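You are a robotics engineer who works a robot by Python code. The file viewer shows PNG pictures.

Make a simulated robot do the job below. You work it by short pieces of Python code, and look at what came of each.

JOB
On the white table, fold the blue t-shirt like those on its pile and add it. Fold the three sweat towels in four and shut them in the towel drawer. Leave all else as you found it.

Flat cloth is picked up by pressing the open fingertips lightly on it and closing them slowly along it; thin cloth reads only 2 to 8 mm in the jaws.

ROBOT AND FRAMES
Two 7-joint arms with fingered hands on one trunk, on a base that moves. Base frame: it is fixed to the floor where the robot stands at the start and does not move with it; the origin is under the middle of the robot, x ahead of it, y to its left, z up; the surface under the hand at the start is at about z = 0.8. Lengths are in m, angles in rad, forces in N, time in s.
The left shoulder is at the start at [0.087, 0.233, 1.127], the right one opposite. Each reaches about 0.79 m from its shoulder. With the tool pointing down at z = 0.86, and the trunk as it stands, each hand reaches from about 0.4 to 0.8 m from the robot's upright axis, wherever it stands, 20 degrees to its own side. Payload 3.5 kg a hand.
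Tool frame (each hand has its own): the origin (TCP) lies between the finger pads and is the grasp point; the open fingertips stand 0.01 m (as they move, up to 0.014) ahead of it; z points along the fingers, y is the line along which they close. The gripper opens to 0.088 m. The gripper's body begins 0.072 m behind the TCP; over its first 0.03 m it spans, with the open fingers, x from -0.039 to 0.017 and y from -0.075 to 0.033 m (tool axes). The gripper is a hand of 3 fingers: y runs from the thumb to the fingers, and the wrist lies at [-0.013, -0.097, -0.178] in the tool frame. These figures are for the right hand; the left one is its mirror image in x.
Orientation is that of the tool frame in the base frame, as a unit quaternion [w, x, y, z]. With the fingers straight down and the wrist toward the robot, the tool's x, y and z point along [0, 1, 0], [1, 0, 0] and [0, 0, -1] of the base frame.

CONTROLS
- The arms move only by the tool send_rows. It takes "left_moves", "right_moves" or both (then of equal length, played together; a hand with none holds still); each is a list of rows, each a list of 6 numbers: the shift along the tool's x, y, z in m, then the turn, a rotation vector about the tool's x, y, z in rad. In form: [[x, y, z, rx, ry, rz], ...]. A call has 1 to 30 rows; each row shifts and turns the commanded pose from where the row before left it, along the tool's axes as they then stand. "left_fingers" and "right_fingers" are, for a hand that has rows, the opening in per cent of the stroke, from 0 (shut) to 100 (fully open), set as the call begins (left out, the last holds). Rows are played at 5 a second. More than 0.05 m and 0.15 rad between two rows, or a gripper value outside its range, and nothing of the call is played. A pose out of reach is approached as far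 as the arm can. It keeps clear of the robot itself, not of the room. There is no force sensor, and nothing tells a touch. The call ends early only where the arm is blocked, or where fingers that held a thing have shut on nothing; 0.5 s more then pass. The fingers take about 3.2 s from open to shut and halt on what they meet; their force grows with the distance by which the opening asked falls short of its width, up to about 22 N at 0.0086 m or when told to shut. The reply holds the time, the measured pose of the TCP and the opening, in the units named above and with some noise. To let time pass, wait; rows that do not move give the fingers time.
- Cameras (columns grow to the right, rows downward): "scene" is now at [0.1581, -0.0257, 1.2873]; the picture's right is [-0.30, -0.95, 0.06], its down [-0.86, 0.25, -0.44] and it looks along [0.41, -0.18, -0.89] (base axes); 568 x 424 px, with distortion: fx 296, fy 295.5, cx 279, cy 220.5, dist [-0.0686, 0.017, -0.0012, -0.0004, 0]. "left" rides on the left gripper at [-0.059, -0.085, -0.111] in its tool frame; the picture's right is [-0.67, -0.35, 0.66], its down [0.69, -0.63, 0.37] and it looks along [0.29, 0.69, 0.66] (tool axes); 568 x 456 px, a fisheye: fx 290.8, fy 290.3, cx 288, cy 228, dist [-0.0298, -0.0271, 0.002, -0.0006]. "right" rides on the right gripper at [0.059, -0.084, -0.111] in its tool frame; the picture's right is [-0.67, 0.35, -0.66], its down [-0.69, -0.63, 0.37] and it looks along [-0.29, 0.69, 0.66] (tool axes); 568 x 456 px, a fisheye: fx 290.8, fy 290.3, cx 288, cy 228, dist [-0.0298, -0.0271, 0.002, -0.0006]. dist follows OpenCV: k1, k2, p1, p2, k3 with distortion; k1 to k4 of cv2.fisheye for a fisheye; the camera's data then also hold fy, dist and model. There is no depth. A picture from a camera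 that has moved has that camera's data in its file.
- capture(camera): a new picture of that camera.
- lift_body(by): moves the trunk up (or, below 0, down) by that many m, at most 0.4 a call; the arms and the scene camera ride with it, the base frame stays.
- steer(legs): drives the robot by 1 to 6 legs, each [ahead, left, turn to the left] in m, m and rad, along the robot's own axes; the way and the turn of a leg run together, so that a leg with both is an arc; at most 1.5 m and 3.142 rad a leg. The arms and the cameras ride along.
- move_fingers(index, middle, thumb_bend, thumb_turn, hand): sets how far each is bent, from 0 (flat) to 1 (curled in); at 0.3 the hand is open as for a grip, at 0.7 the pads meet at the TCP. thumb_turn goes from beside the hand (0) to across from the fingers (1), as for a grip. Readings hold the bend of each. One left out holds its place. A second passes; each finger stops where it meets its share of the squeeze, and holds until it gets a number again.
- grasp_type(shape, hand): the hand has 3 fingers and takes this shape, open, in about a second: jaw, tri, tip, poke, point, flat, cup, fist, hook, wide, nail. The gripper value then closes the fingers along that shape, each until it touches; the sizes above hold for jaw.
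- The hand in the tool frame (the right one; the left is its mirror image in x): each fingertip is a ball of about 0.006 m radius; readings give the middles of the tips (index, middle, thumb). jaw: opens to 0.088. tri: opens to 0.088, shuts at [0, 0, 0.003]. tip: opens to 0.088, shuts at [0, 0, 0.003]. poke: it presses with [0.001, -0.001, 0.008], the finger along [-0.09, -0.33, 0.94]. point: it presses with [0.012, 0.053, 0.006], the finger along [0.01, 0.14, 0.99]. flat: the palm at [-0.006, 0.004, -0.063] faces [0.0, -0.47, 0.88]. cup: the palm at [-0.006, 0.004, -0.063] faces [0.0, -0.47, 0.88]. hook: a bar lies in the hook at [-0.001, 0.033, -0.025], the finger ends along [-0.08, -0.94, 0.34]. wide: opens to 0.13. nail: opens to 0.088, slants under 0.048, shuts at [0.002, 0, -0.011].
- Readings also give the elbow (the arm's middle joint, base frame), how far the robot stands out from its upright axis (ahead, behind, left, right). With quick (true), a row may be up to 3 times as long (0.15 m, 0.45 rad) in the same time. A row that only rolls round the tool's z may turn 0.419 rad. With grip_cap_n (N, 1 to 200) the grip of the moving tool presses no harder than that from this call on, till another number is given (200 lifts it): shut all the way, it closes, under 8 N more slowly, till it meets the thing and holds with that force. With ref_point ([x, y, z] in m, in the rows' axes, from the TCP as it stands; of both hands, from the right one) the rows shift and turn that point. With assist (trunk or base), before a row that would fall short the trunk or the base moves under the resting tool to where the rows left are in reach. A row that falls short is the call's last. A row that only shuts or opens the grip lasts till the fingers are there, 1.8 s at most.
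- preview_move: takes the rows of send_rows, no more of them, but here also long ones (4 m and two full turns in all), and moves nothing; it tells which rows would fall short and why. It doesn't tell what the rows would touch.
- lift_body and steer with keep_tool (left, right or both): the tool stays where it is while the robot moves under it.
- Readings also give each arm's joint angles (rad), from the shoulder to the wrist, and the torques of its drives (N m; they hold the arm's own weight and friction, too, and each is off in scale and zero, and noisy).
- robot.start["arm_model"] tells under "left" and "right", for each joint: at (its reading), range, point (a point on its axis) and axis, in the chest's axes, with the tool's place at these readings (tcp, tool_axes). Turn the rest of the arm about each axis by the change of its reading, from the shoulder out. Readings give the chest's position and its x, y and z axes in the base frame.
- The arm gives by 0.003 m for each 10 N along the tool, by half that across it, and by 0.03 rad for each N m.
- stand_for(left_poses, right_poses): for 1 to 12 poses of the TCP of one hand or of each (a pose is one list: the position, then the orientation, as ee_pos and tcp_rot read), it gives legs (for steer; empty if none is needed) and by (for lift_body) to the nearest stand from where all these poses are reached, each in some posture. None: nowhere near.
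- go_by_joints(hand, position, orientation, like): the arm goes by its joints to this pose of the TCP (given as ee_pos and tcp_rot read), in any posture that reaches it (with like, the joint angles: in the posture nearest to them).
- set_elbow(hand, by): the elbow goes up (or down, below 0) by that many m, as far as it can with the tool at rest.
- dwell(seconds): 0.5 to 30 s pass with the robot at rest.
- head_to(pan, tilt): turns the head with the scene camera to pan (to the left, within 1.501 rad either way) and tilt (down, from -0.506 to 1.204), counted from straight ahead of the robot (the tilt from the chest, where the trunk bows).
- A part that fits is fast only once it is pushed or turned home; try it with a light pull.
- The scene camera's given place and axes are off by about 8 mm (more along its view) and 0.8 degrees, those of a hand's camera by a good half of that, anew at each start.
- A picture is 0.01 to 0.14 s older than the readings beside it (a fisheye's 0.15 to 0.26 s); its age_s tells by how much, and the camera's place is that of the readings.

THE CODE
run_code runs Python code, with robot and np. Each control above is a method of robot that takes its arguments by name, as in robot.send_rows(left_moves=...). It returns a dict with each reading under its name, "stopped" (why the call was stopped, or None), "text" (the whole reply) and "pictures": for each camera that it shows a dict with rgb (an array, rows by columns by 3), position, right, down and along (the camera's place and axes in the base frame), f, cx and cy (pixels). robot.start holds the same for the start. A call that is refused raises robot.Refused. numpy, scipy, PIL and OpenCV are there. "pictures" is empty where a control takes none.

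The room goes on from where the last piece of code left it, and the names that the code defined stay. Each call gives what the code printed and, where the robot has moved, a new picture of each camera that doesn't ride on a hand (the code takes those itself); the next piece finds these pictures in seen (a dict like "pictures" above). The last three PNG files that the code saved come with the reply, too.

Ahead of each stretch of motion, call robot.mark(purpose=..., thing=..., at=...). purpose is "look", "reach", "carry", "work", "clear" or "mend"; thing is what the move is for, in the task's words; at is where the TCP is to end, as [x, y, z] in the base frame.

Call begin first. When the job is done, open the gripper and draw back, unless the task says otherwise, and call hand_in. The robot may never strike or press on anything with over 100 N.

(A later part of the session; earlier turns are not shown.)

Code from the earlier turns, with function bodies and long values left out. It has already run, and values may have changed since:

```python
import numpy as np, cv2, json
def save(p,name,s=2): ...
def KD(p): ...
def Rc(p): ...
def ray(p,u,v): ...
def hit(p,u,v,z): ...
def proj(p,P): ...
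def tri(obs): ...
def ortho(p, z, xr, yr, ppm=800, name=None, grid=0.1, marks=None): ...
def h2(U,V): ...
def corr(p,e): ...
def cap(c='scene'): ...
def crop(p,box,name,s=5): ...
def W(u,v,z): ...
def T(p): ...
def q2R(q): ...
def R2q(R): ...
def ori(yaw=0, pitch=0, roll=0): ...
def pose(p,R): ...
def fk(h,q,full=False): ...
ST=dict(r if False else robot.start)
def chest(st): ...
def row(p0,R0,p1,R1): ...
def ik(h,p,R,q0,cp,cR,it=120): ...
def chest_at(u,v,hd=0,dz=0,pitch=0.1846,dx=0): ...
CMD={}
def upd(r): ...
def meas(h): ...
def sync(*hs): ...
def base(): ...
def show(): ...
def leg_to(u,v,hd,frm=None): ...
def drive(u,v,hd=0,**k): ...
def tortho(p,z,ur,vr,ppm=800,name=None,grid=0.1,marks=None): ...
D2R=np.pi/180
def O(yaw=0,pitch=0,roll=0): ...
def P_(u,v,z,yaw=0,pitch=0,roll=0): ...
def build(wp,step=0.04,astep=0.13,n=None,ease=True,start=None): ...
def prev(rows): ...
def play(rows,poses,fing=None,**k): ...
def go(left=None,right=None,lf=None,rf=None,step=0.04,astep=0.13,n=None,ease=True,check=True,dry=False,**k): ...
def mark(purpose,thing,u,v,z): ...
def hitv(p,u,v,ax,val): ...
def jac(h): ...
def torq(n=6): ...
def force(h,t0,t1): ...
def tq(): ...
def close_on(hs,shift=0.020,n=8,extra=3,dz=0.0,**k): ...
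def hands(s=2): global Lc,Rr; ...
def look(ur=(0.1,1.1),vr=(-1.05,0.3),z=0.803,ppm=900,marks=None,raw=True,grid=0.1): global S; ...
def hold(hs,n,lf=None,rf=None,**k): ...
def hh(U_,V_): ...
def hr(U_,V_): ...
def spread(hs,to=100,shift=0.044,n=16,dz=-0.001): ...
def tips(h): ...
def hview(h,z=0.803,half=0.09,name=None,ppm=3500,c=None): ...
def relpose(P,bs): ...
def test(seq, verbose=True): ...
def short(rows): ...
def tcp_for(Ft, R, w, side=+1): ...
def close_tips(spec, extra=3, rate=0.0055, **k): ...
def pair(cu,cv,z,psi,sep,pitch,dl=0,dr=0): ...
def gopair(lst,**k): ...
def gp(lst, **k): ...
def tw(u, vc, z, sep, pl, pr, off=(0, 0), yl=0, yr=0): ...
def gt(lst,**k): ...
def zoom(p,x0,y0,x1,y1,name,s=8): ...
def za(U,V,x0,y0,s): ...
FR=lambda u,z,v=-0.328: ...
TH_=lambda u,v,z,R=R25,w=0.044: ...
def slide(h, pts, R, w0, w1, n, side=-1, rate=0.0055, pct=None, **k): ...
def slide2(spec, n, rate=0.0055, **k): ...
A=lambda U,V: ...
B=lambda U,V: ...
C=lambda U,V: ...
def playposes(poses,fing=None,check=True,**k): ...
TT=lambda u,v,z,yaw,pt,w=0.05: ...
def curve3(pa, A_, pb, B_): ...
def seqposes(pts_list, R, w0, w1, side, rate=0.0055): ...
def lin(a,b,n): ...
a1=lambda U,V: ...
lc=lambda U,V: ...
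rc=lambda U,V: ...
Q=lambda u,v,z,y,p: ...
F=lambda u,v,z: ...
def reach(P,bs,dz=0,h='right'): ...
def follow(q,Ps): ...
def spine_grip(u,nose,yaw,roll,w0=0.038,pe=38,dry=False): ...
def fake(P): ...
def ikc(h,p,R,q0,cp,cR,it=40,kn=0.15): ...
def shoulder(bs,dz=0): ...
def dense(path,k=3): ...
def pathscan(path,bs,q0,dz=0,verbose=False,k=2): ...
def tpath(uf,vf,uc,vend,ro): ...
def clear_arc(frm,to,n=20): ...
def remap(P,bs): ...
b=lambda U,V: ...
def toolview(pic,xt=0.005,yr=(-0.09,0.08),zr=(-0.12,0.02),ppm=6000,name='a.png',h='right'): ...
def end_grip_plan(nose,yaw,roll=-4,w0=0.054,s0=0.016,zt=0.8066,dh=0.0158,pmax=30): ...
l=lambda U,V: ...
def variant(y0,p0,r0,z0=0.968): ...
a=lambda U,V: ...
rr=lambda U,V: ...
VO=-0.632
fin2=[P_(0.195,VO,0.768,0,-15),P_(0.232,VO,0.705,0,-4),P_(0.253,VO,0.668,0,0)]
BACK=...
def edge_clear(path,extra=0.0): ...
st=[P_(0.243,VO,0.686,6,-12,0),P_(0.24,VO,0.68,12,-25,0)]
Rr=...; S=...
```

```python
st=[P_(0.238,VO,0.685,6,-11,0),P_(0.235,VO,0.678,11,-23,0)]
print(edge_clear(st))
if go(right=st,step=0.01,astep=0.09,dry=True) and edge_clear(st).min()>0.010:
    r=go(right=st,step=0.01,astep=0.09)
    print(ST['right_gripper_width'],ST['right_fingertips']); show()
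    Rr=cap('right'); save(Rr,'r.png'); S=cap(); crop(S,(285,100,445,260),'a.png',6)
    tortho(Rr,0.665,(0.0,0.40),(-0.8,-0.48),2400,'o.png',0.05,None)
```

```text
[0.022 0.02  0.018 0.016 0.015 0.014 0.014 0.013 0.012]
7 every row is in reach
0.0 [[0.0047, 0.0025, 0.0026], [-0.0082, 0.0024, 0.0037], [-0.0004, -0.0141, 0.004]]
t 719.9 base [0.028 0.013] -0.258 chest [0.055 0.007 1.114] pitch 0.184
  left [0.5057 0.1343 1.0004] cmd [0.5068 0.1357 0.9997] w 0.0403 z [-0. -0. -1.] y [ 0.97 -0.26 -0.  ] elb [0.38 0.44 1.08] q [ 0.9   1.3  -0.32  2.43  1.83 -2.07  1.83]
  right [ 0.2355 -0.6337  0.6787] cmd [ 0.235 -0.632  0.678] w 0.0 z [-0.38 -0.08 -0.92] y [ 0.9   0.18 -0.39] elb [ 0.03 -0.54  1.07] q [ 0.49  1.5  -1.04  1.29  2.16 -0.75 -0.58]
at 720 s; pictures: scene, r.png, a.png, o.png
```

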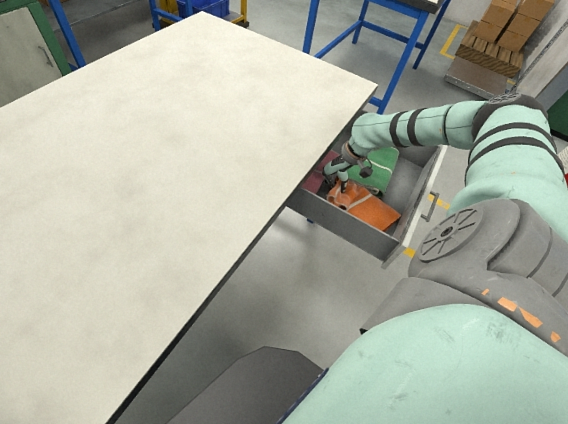

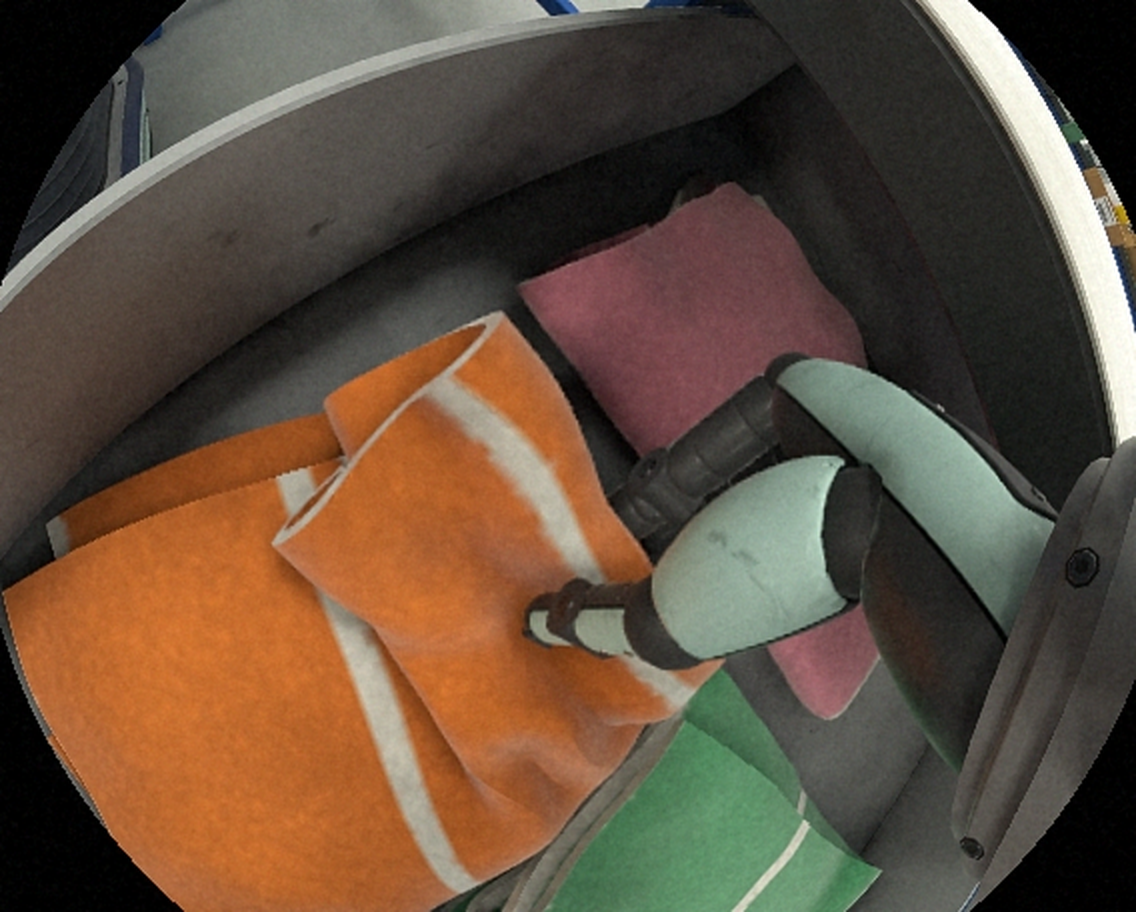

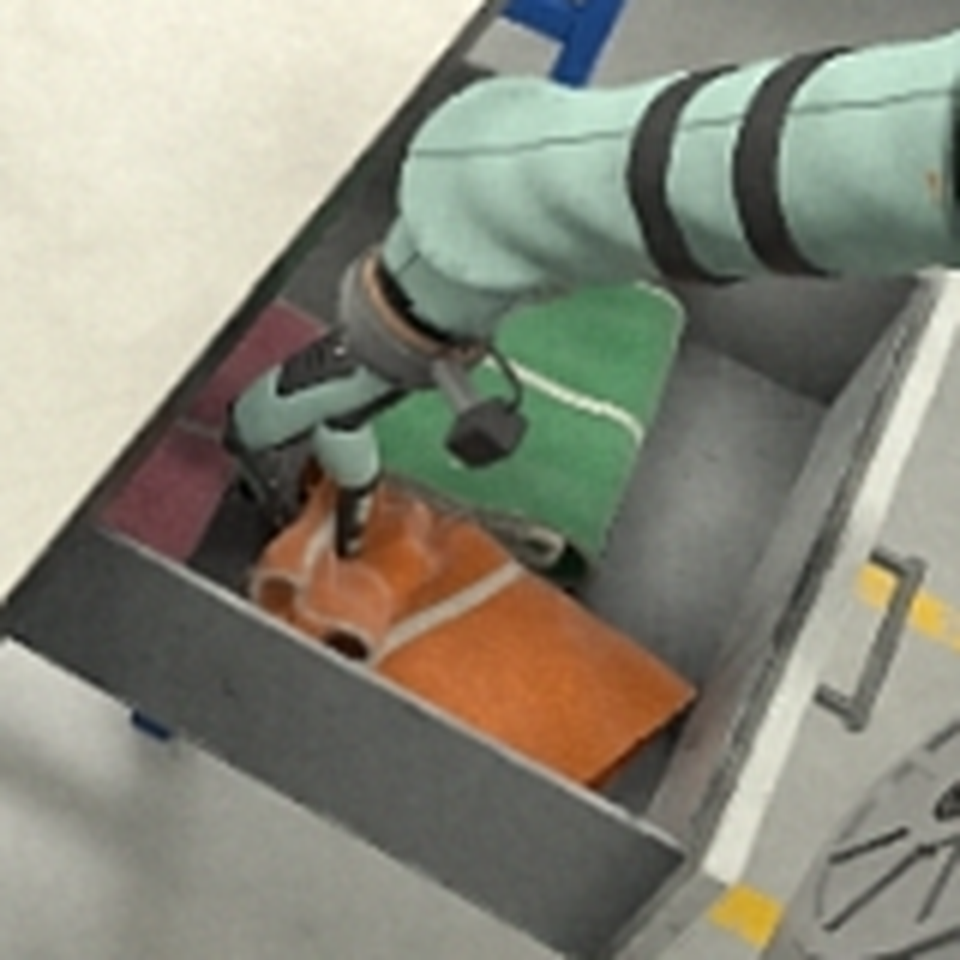

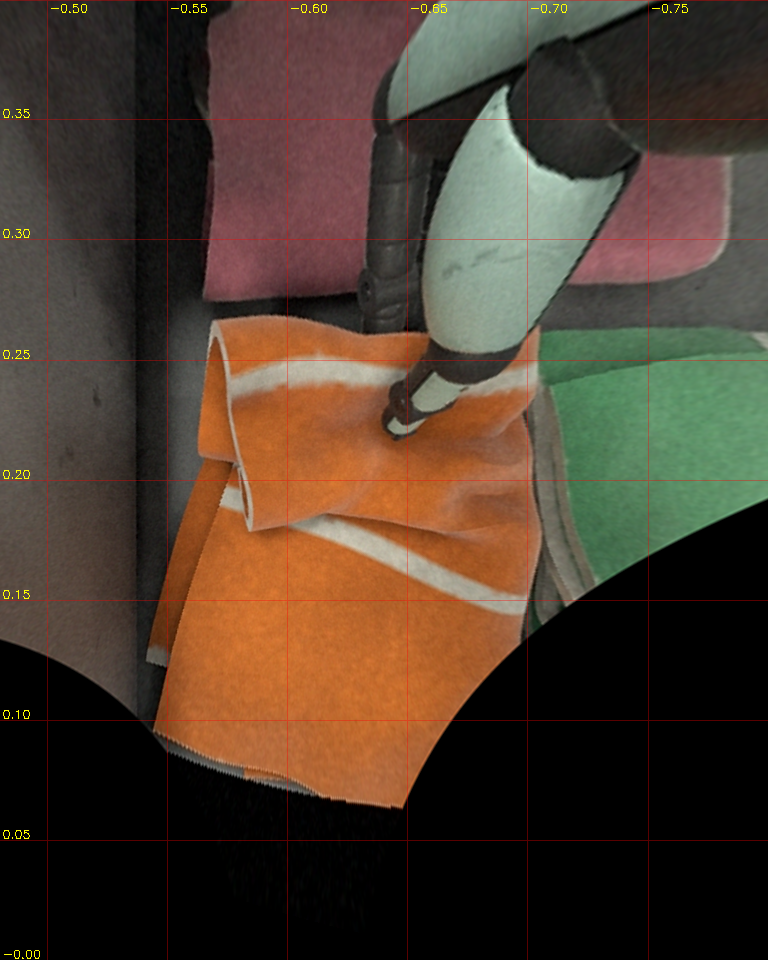

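```python
lf_=[P_(0.212,VO,0.72,9,-27,0),P_(0.19,VO,0.785,6,-35,0)]
print(edge_clear(lf_))
if go(right=lf_,step=0.014,astep=0.09,dry=True) and edge_clear(lf_).min()>0.010:
    r=go(right=lf_,step=0.014,astep=0.09)
    print(ST['right_gripper_width'],ST['right_fingertips']); show()
    Rr=cap('right'); save(Rr,'r.png'); S=cap(); crop(S,(285,100,445,260),'a.png',6)
    tortho(Rr,0.66,(0.0,0.40),(-0.8,-0.48),2400,'o.png',0.05,None)
```

```text
[0.012 0.011 0.012 0.013 0.016 0.019 0.024 0.029 0.035]
11 every row is in reach
0.0 [[0.0047, 0.0025, 0.0026], [-0.0085, 0.0015, 0.0025], [-0.0012, -0.0143, 0.0041]]
t 722.4 base [0.028 0.013] -0.258 chest [0.054 0.007 1.114] pitch 0.184
  left [0.5056 0.1341 1.0005] cmd [0.5068 0.1357 0.9997] w 0.0403 z [-0. -0. -1.] y [ 0.97 -0.26 -0.  ] elb [0.38 0.44 1.08] q [ 0.9   1.3  -0.32  2.43  1.83 -2.07  1.83]
  right [ 0.19   -0.6337  0.7855] cmd [ 0.19  -0.632  0.785] w 0.0 z [-0.57 -0.06 -0.82] y [ 0.82  0.09 -0.57] elb [ 0.01 -0.53  1.16] q [ 0.56  1.8  -1.05  1.56  2.17 -1.01 -0.23]
at 723 s; pictures: scene, r.png, a.png, o.png
```

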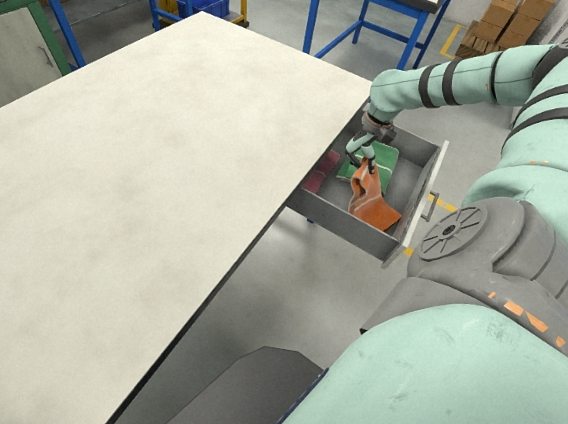

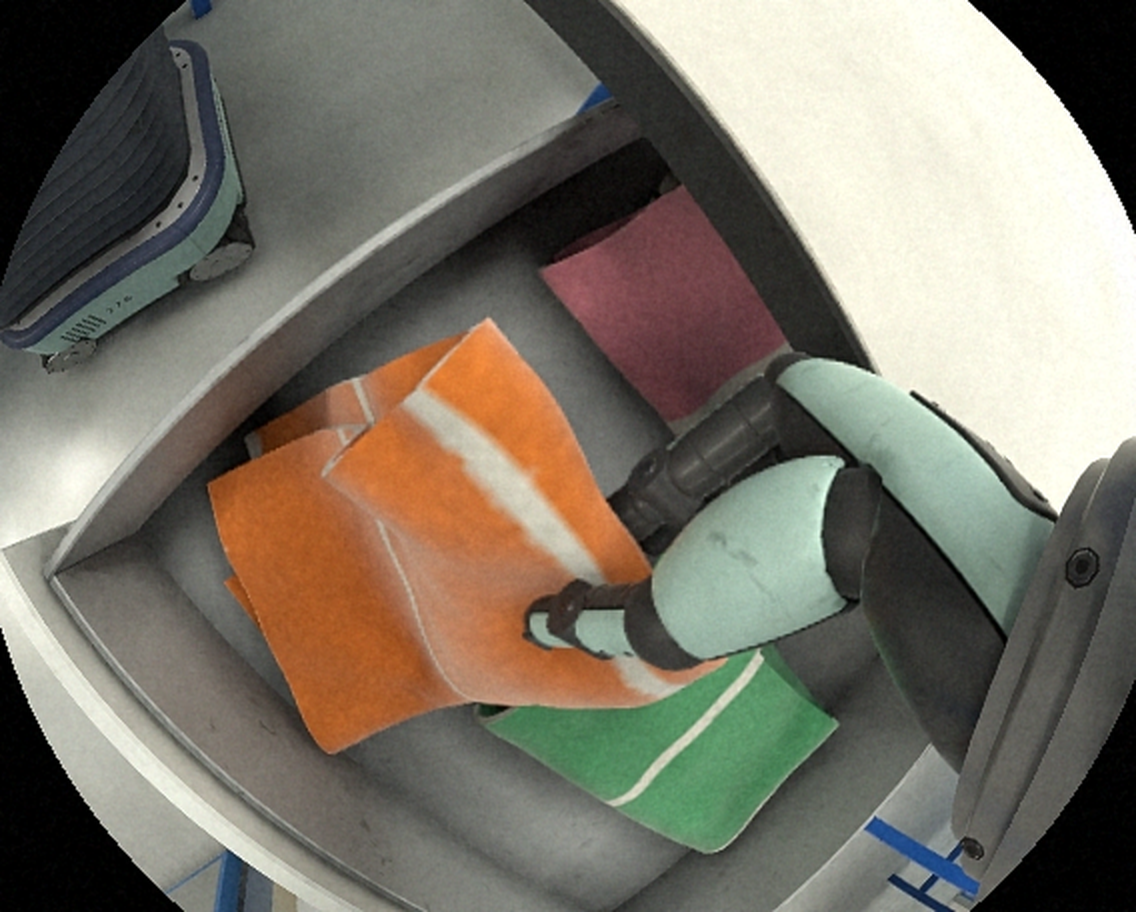

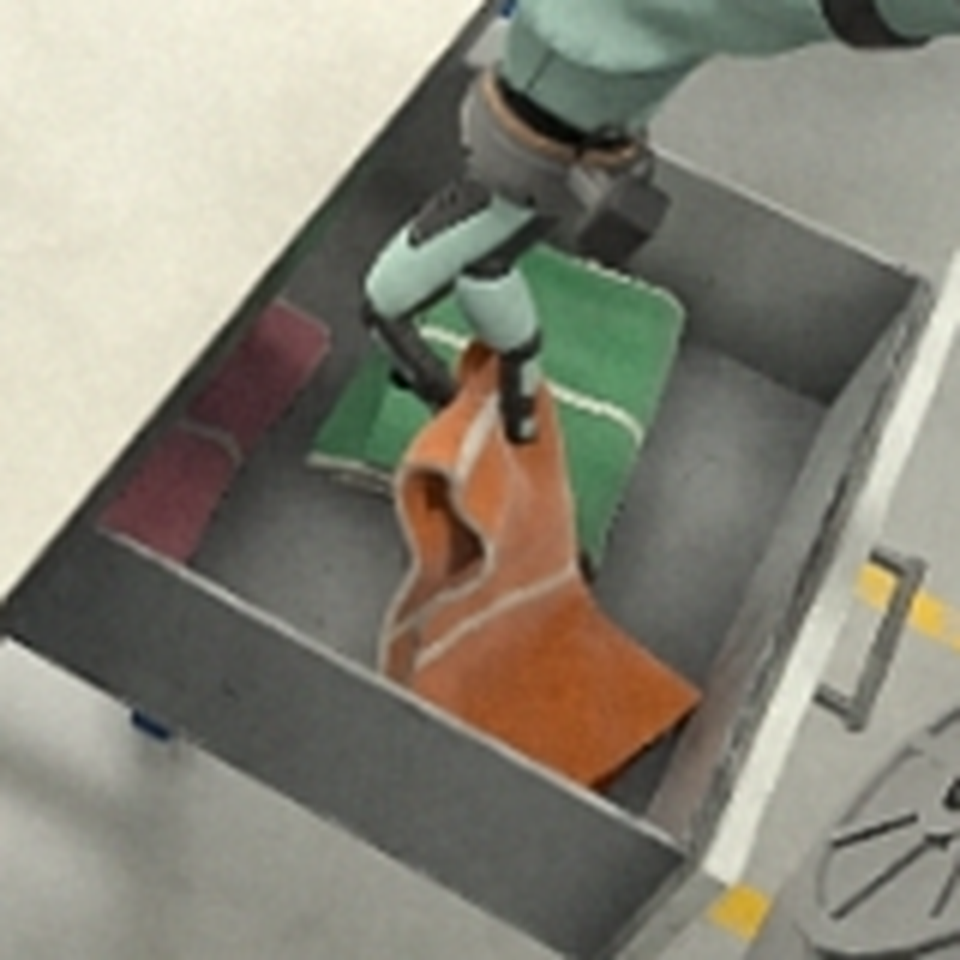

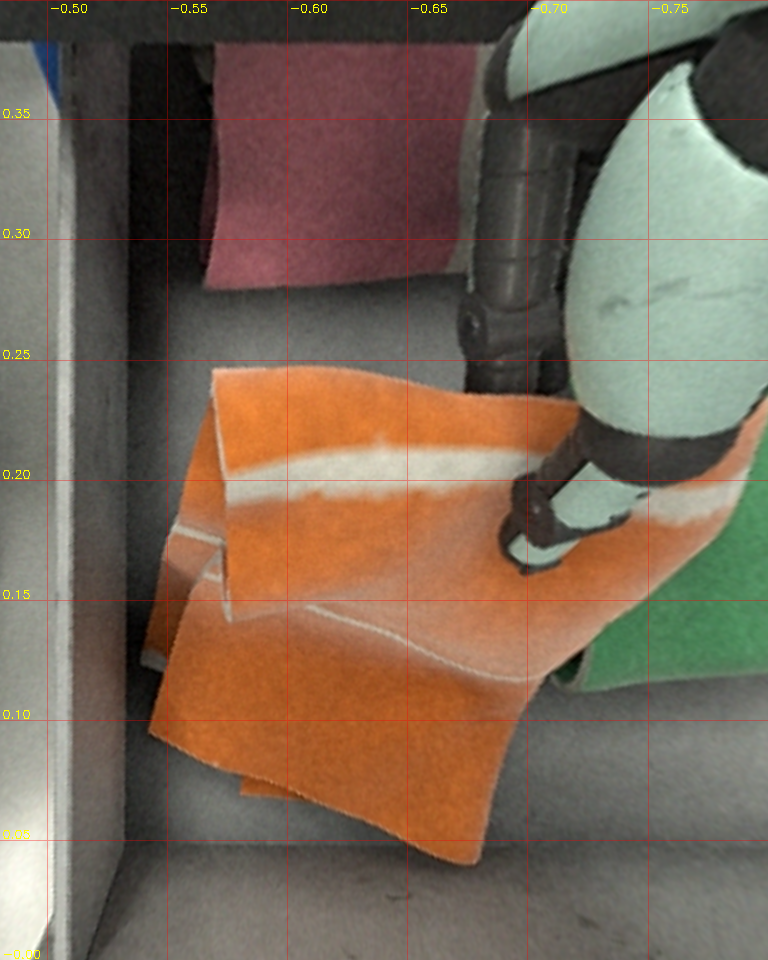

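```python
VT=-0.43
out=[P_(0.165,-0.628,0.87,4,-35),P_(0.175,-0.60,0.955,2,-36),P_(0.225,-0.50,0.965,0,-38),P_(0.27,VT-0.005,0.955,0,-38)]
lay=[P_(0.35,VT,0.925,0,-35),P_(0.44,VT,0.875,0,-32),P_(0.495,VT,0.84,0,-30),P_(0.52,VT,0.826,0,-30)]
if go(right=out+lay,step=0.022,dry=True):
    mark('mend','orange sweat towel',0.52,VT,0.826)
    r=go(right=out,step=0.022)
    S=cap(); crop(S,(220,60,420,280),'b.png',5); Rr=cap('right'); save(Rr,'c.png')
    r=go(right=lay,step=0.02)
    print(ST['right_gripper_width'],ST['right_fingertips']); show()
    S=cap(); crop(S,(160,70,330,240),'a.png',6)
```

```text
32 every row is in reach
0.0 [[0.0047, 0.0025, 0.0026], [-0.0083, 0.0026, 0.0038], [-0.0012, -0.0143, 0.0041]]
t 732.4 base [0.028 0.013] -0.258 chest [0.056 0.008 1.114] pitch 0.185
  left [0.5058 0.1351 1.0003] cmd [0.5068 0.1357 0.9997] w 0.0403 z [-0. -0. -1.] y [ 0.97 -0.26 -0.  ] elb [0.38 0.44 1.08] q [ 0.9   1.3  -0.31  2.43  1.83 -2.07  1.84]
  right [ 0.5198 -0.4317  0.827 ] cmd [ 0.52  -0.43   0.826] w 0.0 z [-0.5  -0.   -0.87] y [ 0.87 -0.   -0.5 ] elb [ 0.23 -0.45  1.02] q [ 1.11  0.83 -0.65  1.15  1.7  -1.88  0.72]
at 732 s; pictures: scene, b.png, c.png, a.png
```

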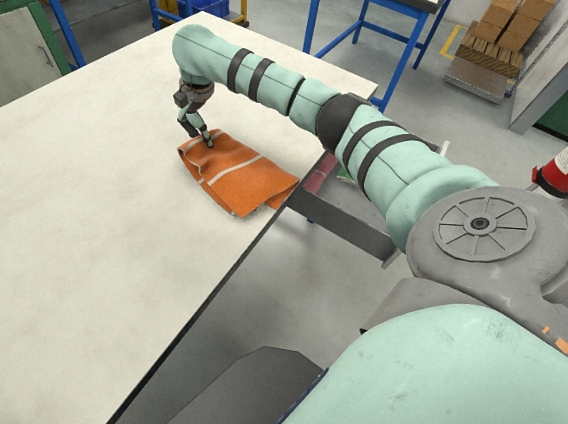

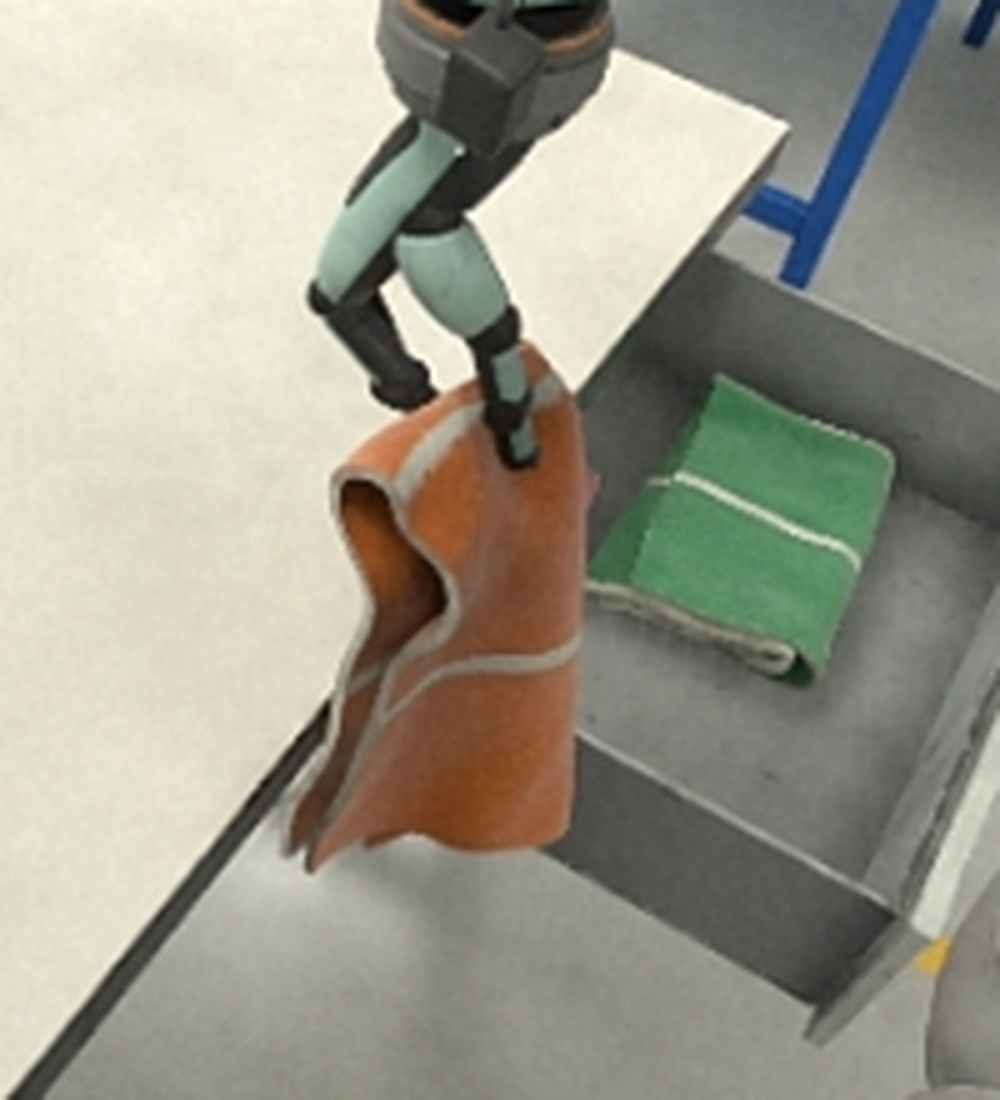

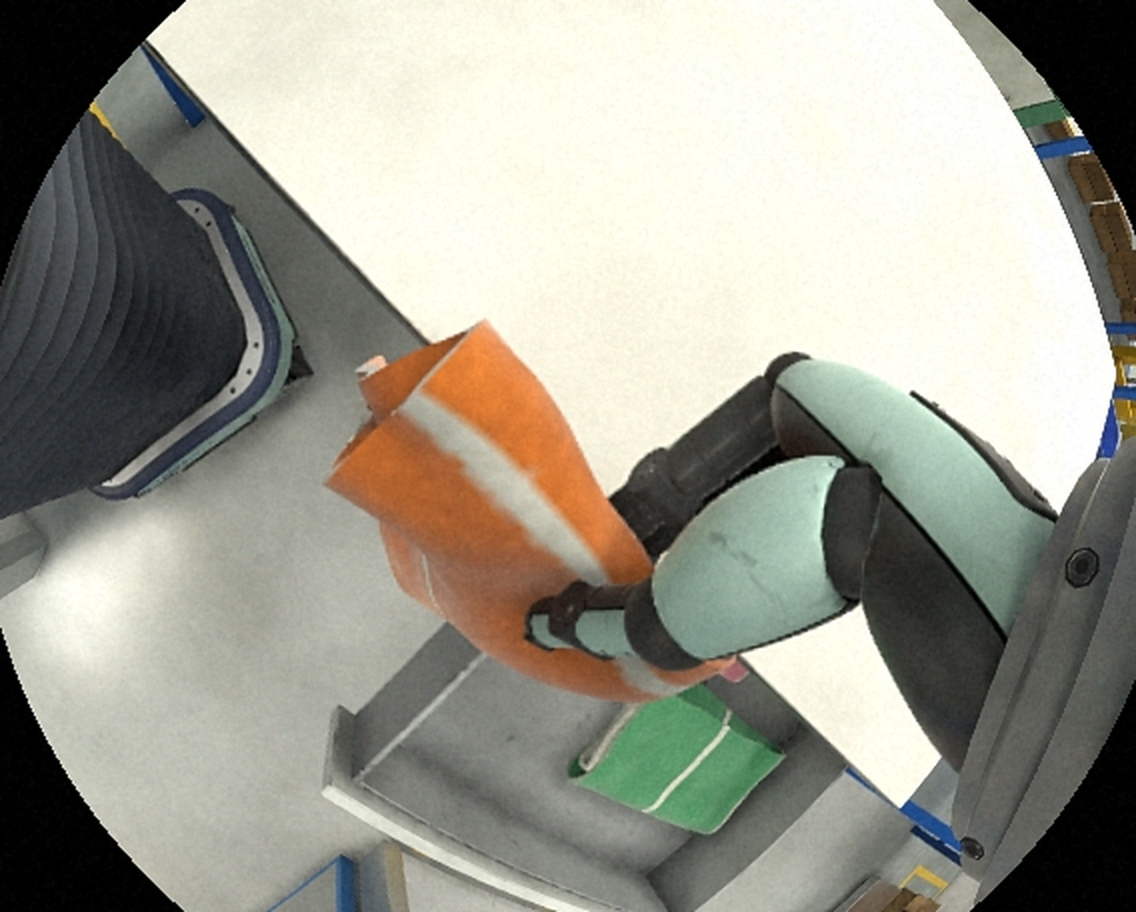

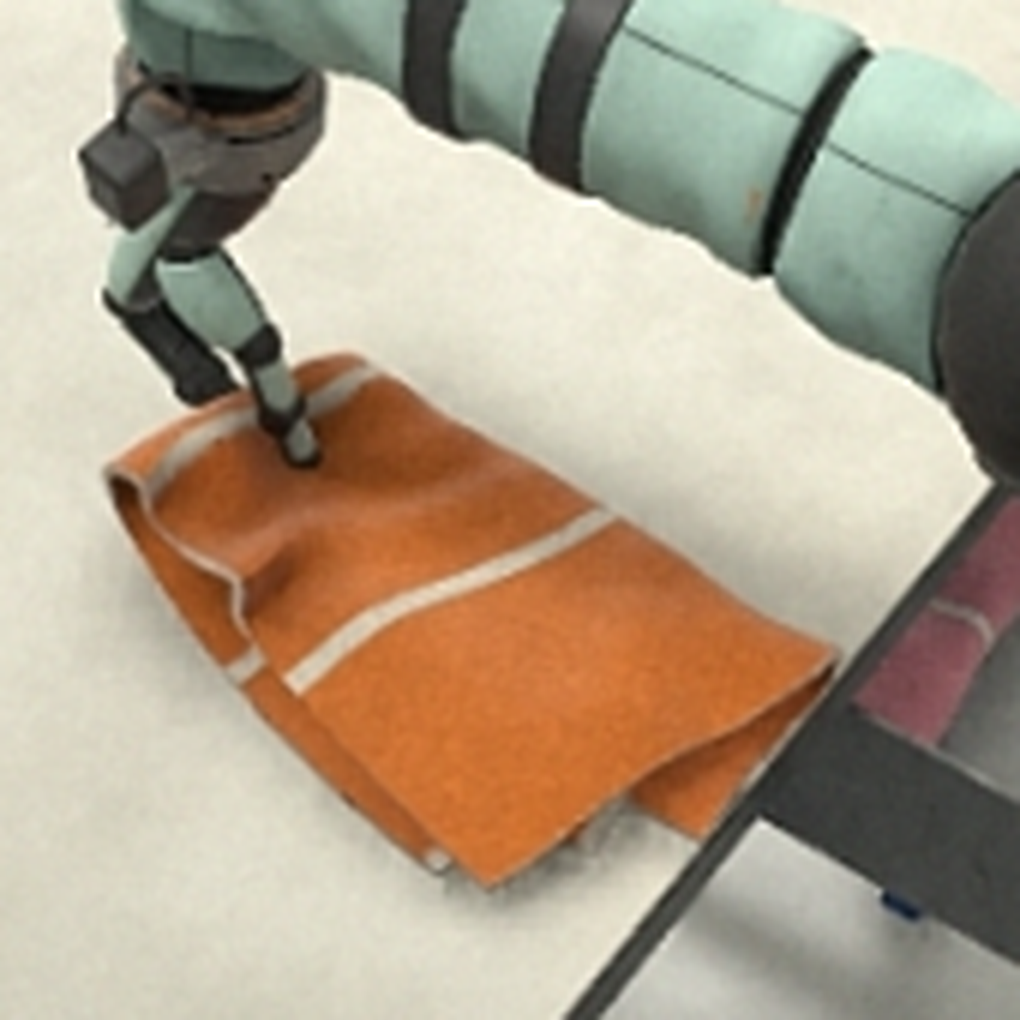

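```python
mark('clear','orange sweat towel',0.52,-0.40,0.92)
th0=np.array(tips('right')[2]); PR=[]
for i in range(9):
    w=min(0.046,0.003+0.0055*(i+1)); f=(i+1)/9
    PR.append(tcp_for(th0+np.array([0.012*f,0,0.002*f]),O(0,-30+14*f,0),w,-1))
r=playposes({'right':PR},{'right':0.046/0.088*100})
r=go(right=[P_(0.562,VT,0.86,0,-12,0),P_(0.535,VT+0.02,0.92,15,-18,0)],step=0.025)
show(); Rr=cap('right'); save(Rr,'r.png'); S=cap(); crop(S,(160,90,320,240),'a.png',7)
tortho(S,0.815,(0.25,0.62),(-0.56,-0.28),3000,'o.png',0.05,None)
```

```text
t 736.3 base [0.028 0.013] -0.258 chest [0.056 0.008 1.114] pitch 0.185
  left [0.5059 0.1351 1.0002] cmd [0.5068 0.1357 0.9997] w 0.0403 z [-0. -0. -1.] y [ 0.97 -0.26 -0.  ] elb [0.38 0.44 1.08] q [ 0.9   1.3  -0.31  2.43  1.83 -2.07  1.84]
  right [ 0.5343 -0.4117  0.9209] cmd [ 0.535 -0.41   0.92 ] w 0.0456 z [-0.29 -0.08 -0.95] y [ 0.92  0.24 -0.31] elb [ 0.22 -0.47  1.05] q [ 1.15  0.94 -0.56  1.38  1.81 -1.87  0.58]
at 736 s; pictures: scene, r.png, a.png, o.png
```

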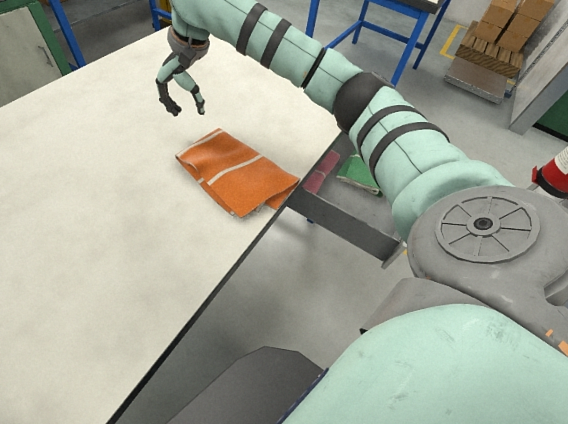

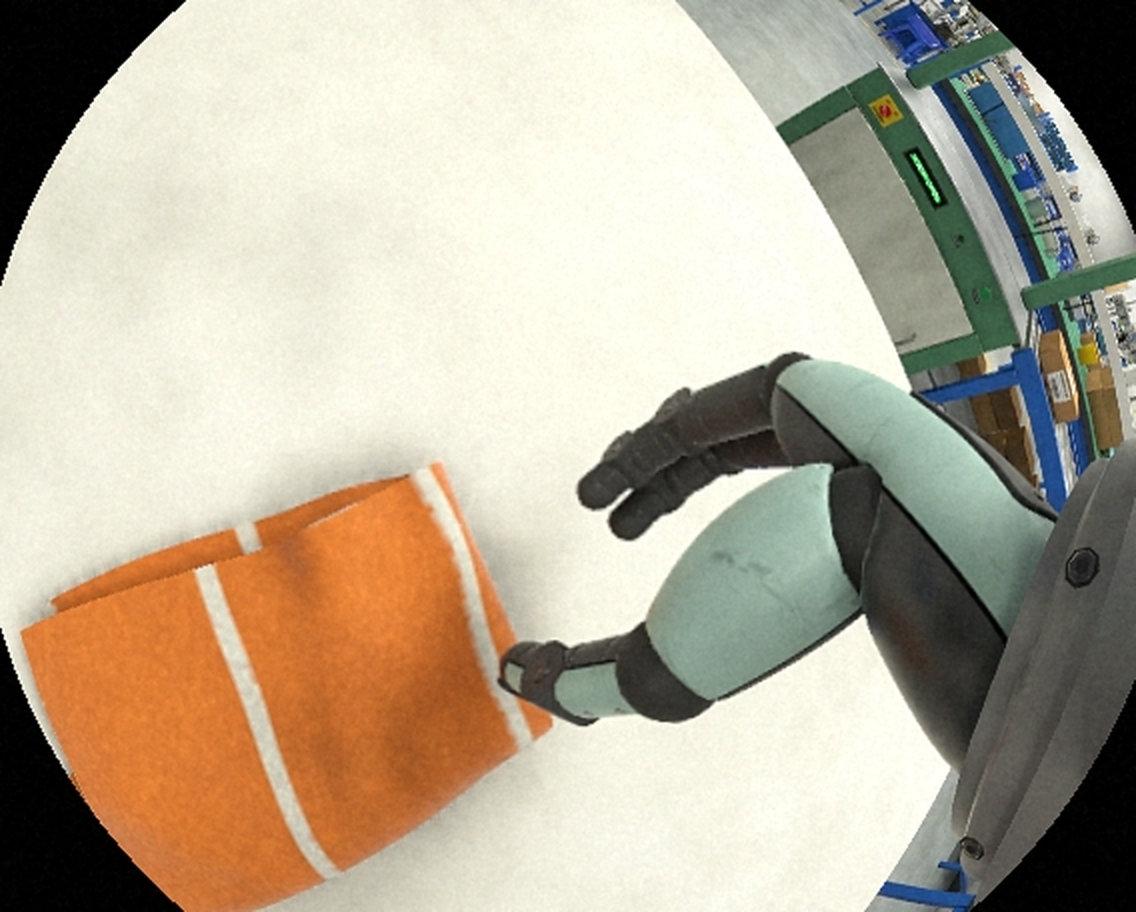

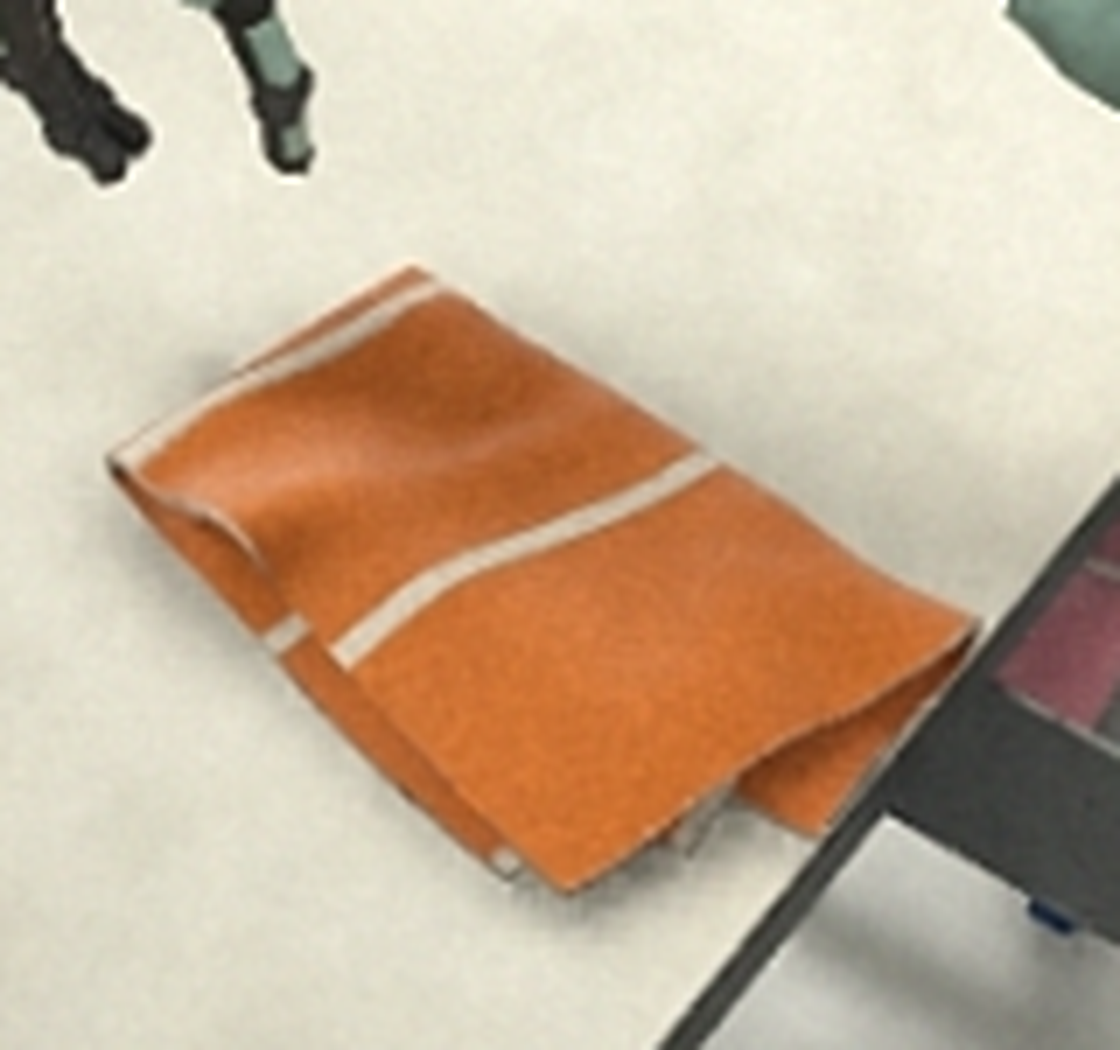

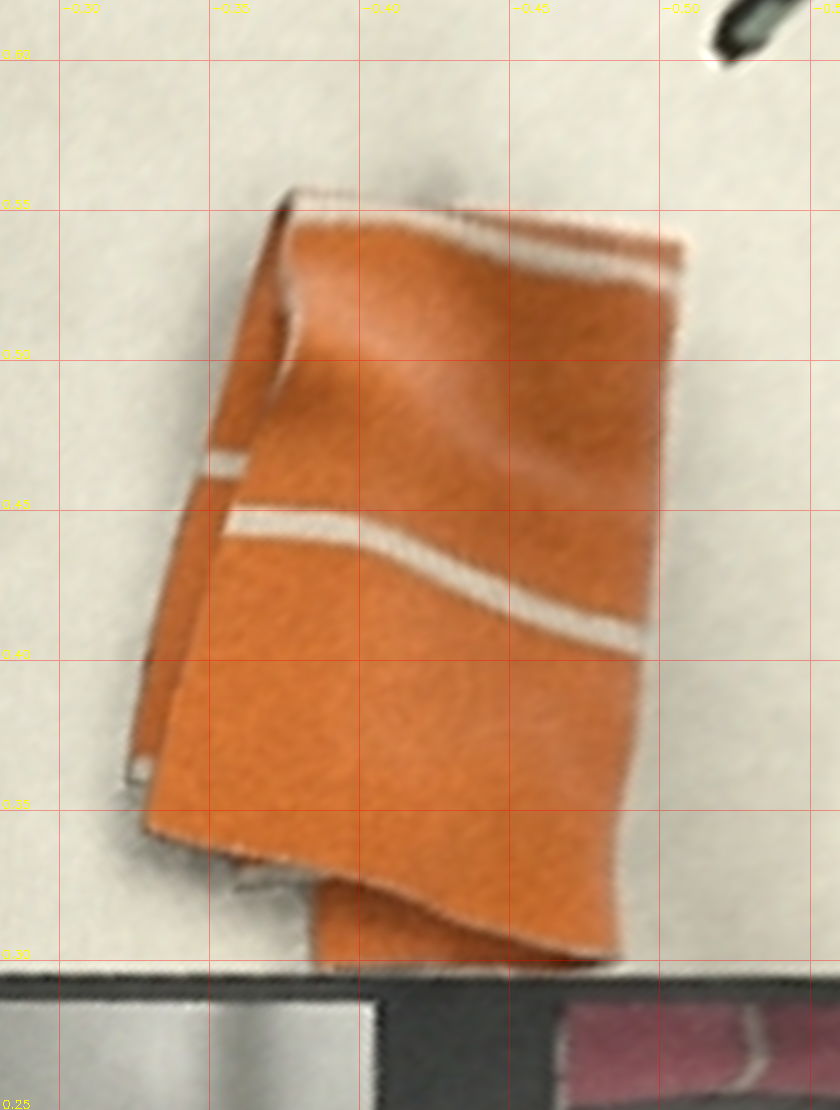

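```python
a=lambda U,V:(S,*za(U,V,160,90,7)); rr=lambda U,V:(Rr,*h2(U,V))
for nm,obs in dict(topc=[a(568,893),rr(22,631)],c2stripe=[a(490,858),rr(51,601)],stripe2=[a(268,646),rr(243,524)],stripeTop=[a(338,660),rr(205,567)],crease=[a(107,457),rr(441,463)],spineF=[a(412,265),rr(552,722)],stripeSp=[a(712,455),rr(330,876)]).items():
    X,e=tri(obs); print(nm,np.round(T(X),4),np.round(e,4))
for nm,p,z in [('3rd',(685,858),0.806),('bottom',(818,836),0.803),('bottomedge',(732,800),0.803),('spine hem',(978,620),0.83),('shadow',(215,385),0.803)]: print(nm,hitv(*a(*p),2,z).round(3))
Lc=cap('left'); save(Lc,'l.png'); crop(S,(205,180,290,228),'b.png',13); crop(S,(168,120,228,185),'c.png',15)
```

```text
topc [ 0.3451 -0.331   0.8105] [0.0001 0.0001]
c2stripe [ 0.3704 -0.3294  0.8082] [0.0004 0.0004]
stripe2 [ 0.4711 -0.3523  0.8072] [0. 0.]
stripeTop [ 0.4477 -0.3577  0.8125] [0.0003 0.0003]
crease [ 0.5566 -0.3768  0.815 ] [0.0006 0.0006]
spineF [ 0.5276 -0.4953  0.829 ] [0.0005 0.0005]
stripeSp [ 0.4013 -0.4884  0.8242] [0.0013 0.0013]
3rd [ 0.327 -0.363  0.806]
bottom [ 0.301 -0.394  0.803]
bottomedge [ 0.328 -0.39   0.803]
spine hem [ 0.296 -0.473  0.83 ]
shadow [ 0.561 -0.431  0.803]
at 736 s; pictures: l.png, b.png, c.png
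```

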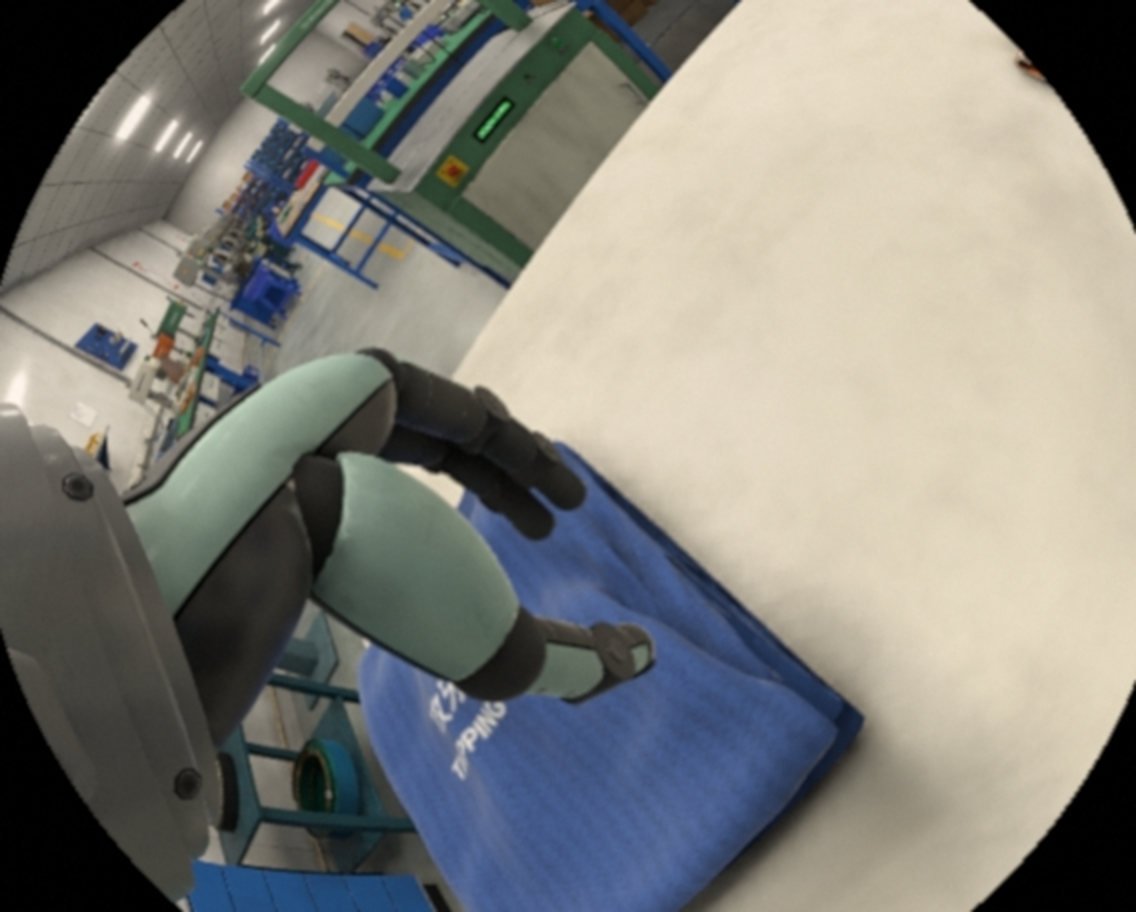

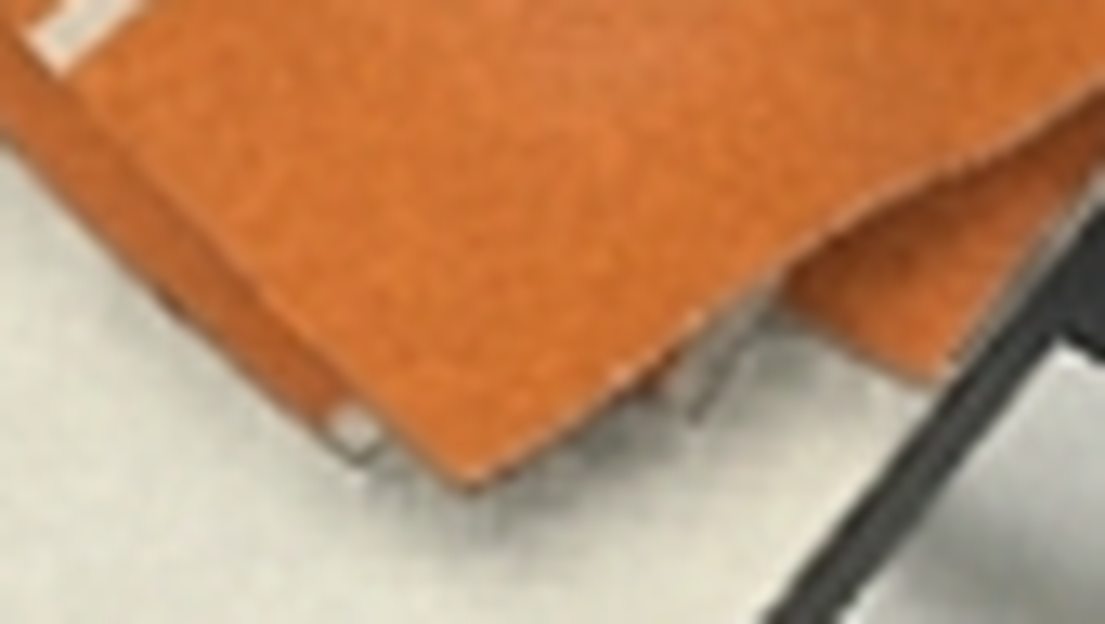

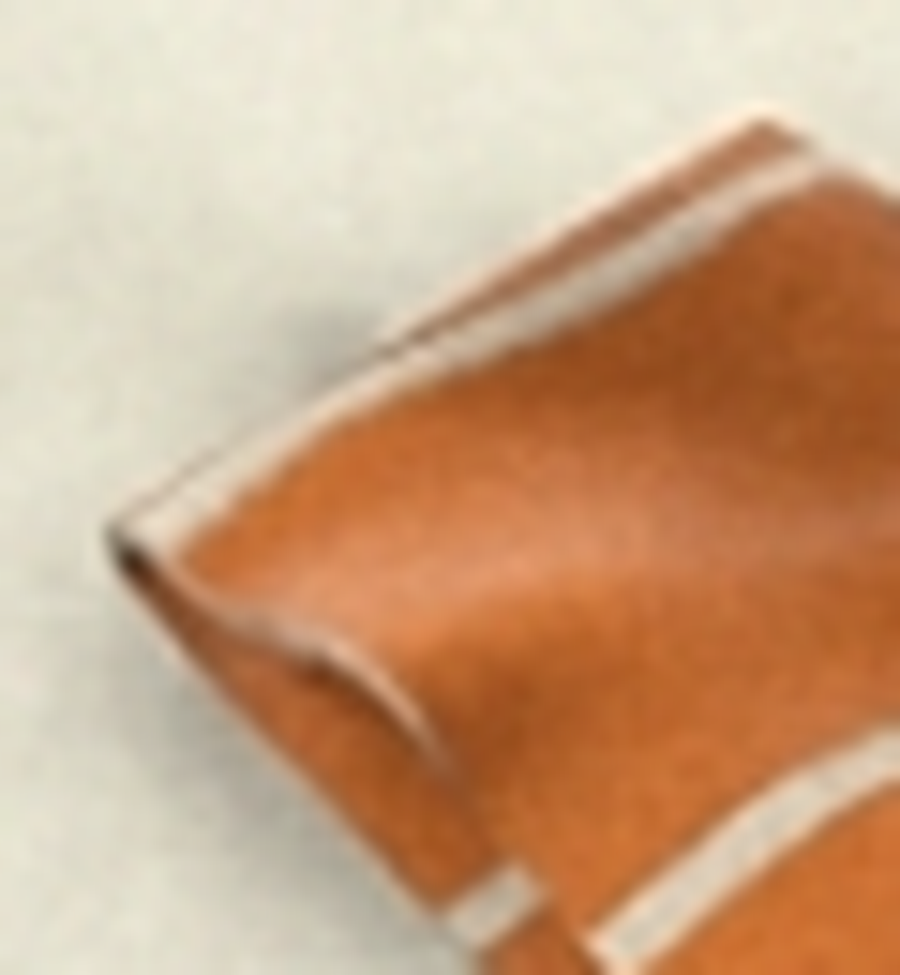

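```python
downR,PRR=end_grip_plan((0.5566,-0.3768),35,w0=0.044,s0=0.013,zt=0.8058,dh=0.0115)
RL30=O(-98,32)
Lap=[P_(0.47,-0.03,0.97,-45,15),P_(0.44,-0.18,0.91,-80,28),TH_(0.45,-0.30,0.83,RL30,0.07)]
Rap=[P_(0.545,-0.40,0.895,25,-15,-2),P_(0.55,-0.385,0.865,33,-13,-4),downR[0]]
go(left=Lap,right=Rap,dry=True)
Lrest=[TH_(0.455,-0.365,0.808,RL30,0.05),TH_(0.385,-0.355,0.808,RL30,0.03),P_(0.375,-0.41,0.88,-95,33),P_(0.36,-0.485,0.905,-92,35),P_(0.35,-0.43,0.84,-90,35)]
Rrest=[P_(0.53,-0.40,0.87,35,-30),P_(0.53,-0.40,0.87,35,-30),P_(0.527,-0.44,0.89,40,-28),P_(0.52,-0.50,0.905,45,-25),P_(0.52,-0.455,0.845,45,-30)]
go(left=Lap+Lrest,right=Rap+Rrest,step=0.049,astep=0.148,ease=False,dry=True)
print(T(PRR[-1][0]))
```

```text
16 every row is in reach
33 left hand would fall short: row 15, 16 (row 15: the arm would meet the robot's body; short by 0.021 m and 0.017 rad; another posture of the arm reaches the last pose; with assist the robot looks for a place from which the rows are in reach)
[ 0.5297 -0.3954  0.8205]
at 736 s; pictures: scene
```

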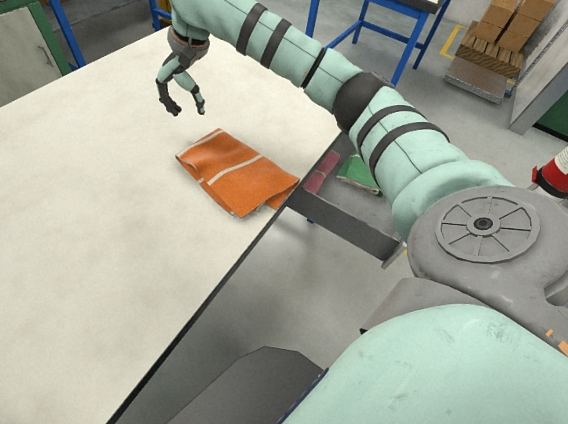

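```python
mark('mend','orange sweat towel',0.53,-0.395,0.82)
r=drive(0.005,-0.135,-15*D2R,keep_tool='right'); show()
Lap=[P_(0.455,-0.11,0.96,-45,15),P_(0.44,-0.21,0.90,-80,28),TH_(0.45,-0.30,0.83,RL30,0.07)]
go(left=Lap,right=Rap,dry=True)
go(left=Lap+Lrest,right=Rap+Rrest,step=0.049,astep=0.148,ease=False,dry=True)
S=cap(); save(S,'s.png'); tortho(S,0.812,(0.25,0.62),(-0.56,-0.28),3000,'o.png',0.05,None)
```

```text
t 740.0 base [ 0.005 -0.133] -0.264 chest [ 0.032 -0.14   1.115] pitch 0.183
  left [ 0.483  -0.0136  1.    ] cmd [ 0.483  -0.0136  1.    ] w 0.0403 z [-0. -0. -1.] y [ 0.97 -0.26 -0.  ] elb [0.35 0.29 1.08] q [ 0.89  1.3  -0.32  2.43  1.83 -2.07  1.84]
  right [ 0.5356 -0.4111  0.9206] cmd [ 0.5356 -0.4111  0.9206] w 0.0456 z [-0.3  -0.08 -0.95] y [ 0.92  0.25 -0.31] elb [ 0.26 -0.56  1.04] q [ 1.28  0.7  -0.72  1.46  1.73 -1.92  0.93]
15 every row is in reach
32 every row is in reach
at 740 s; pictures: scene, s.png, o.png
```

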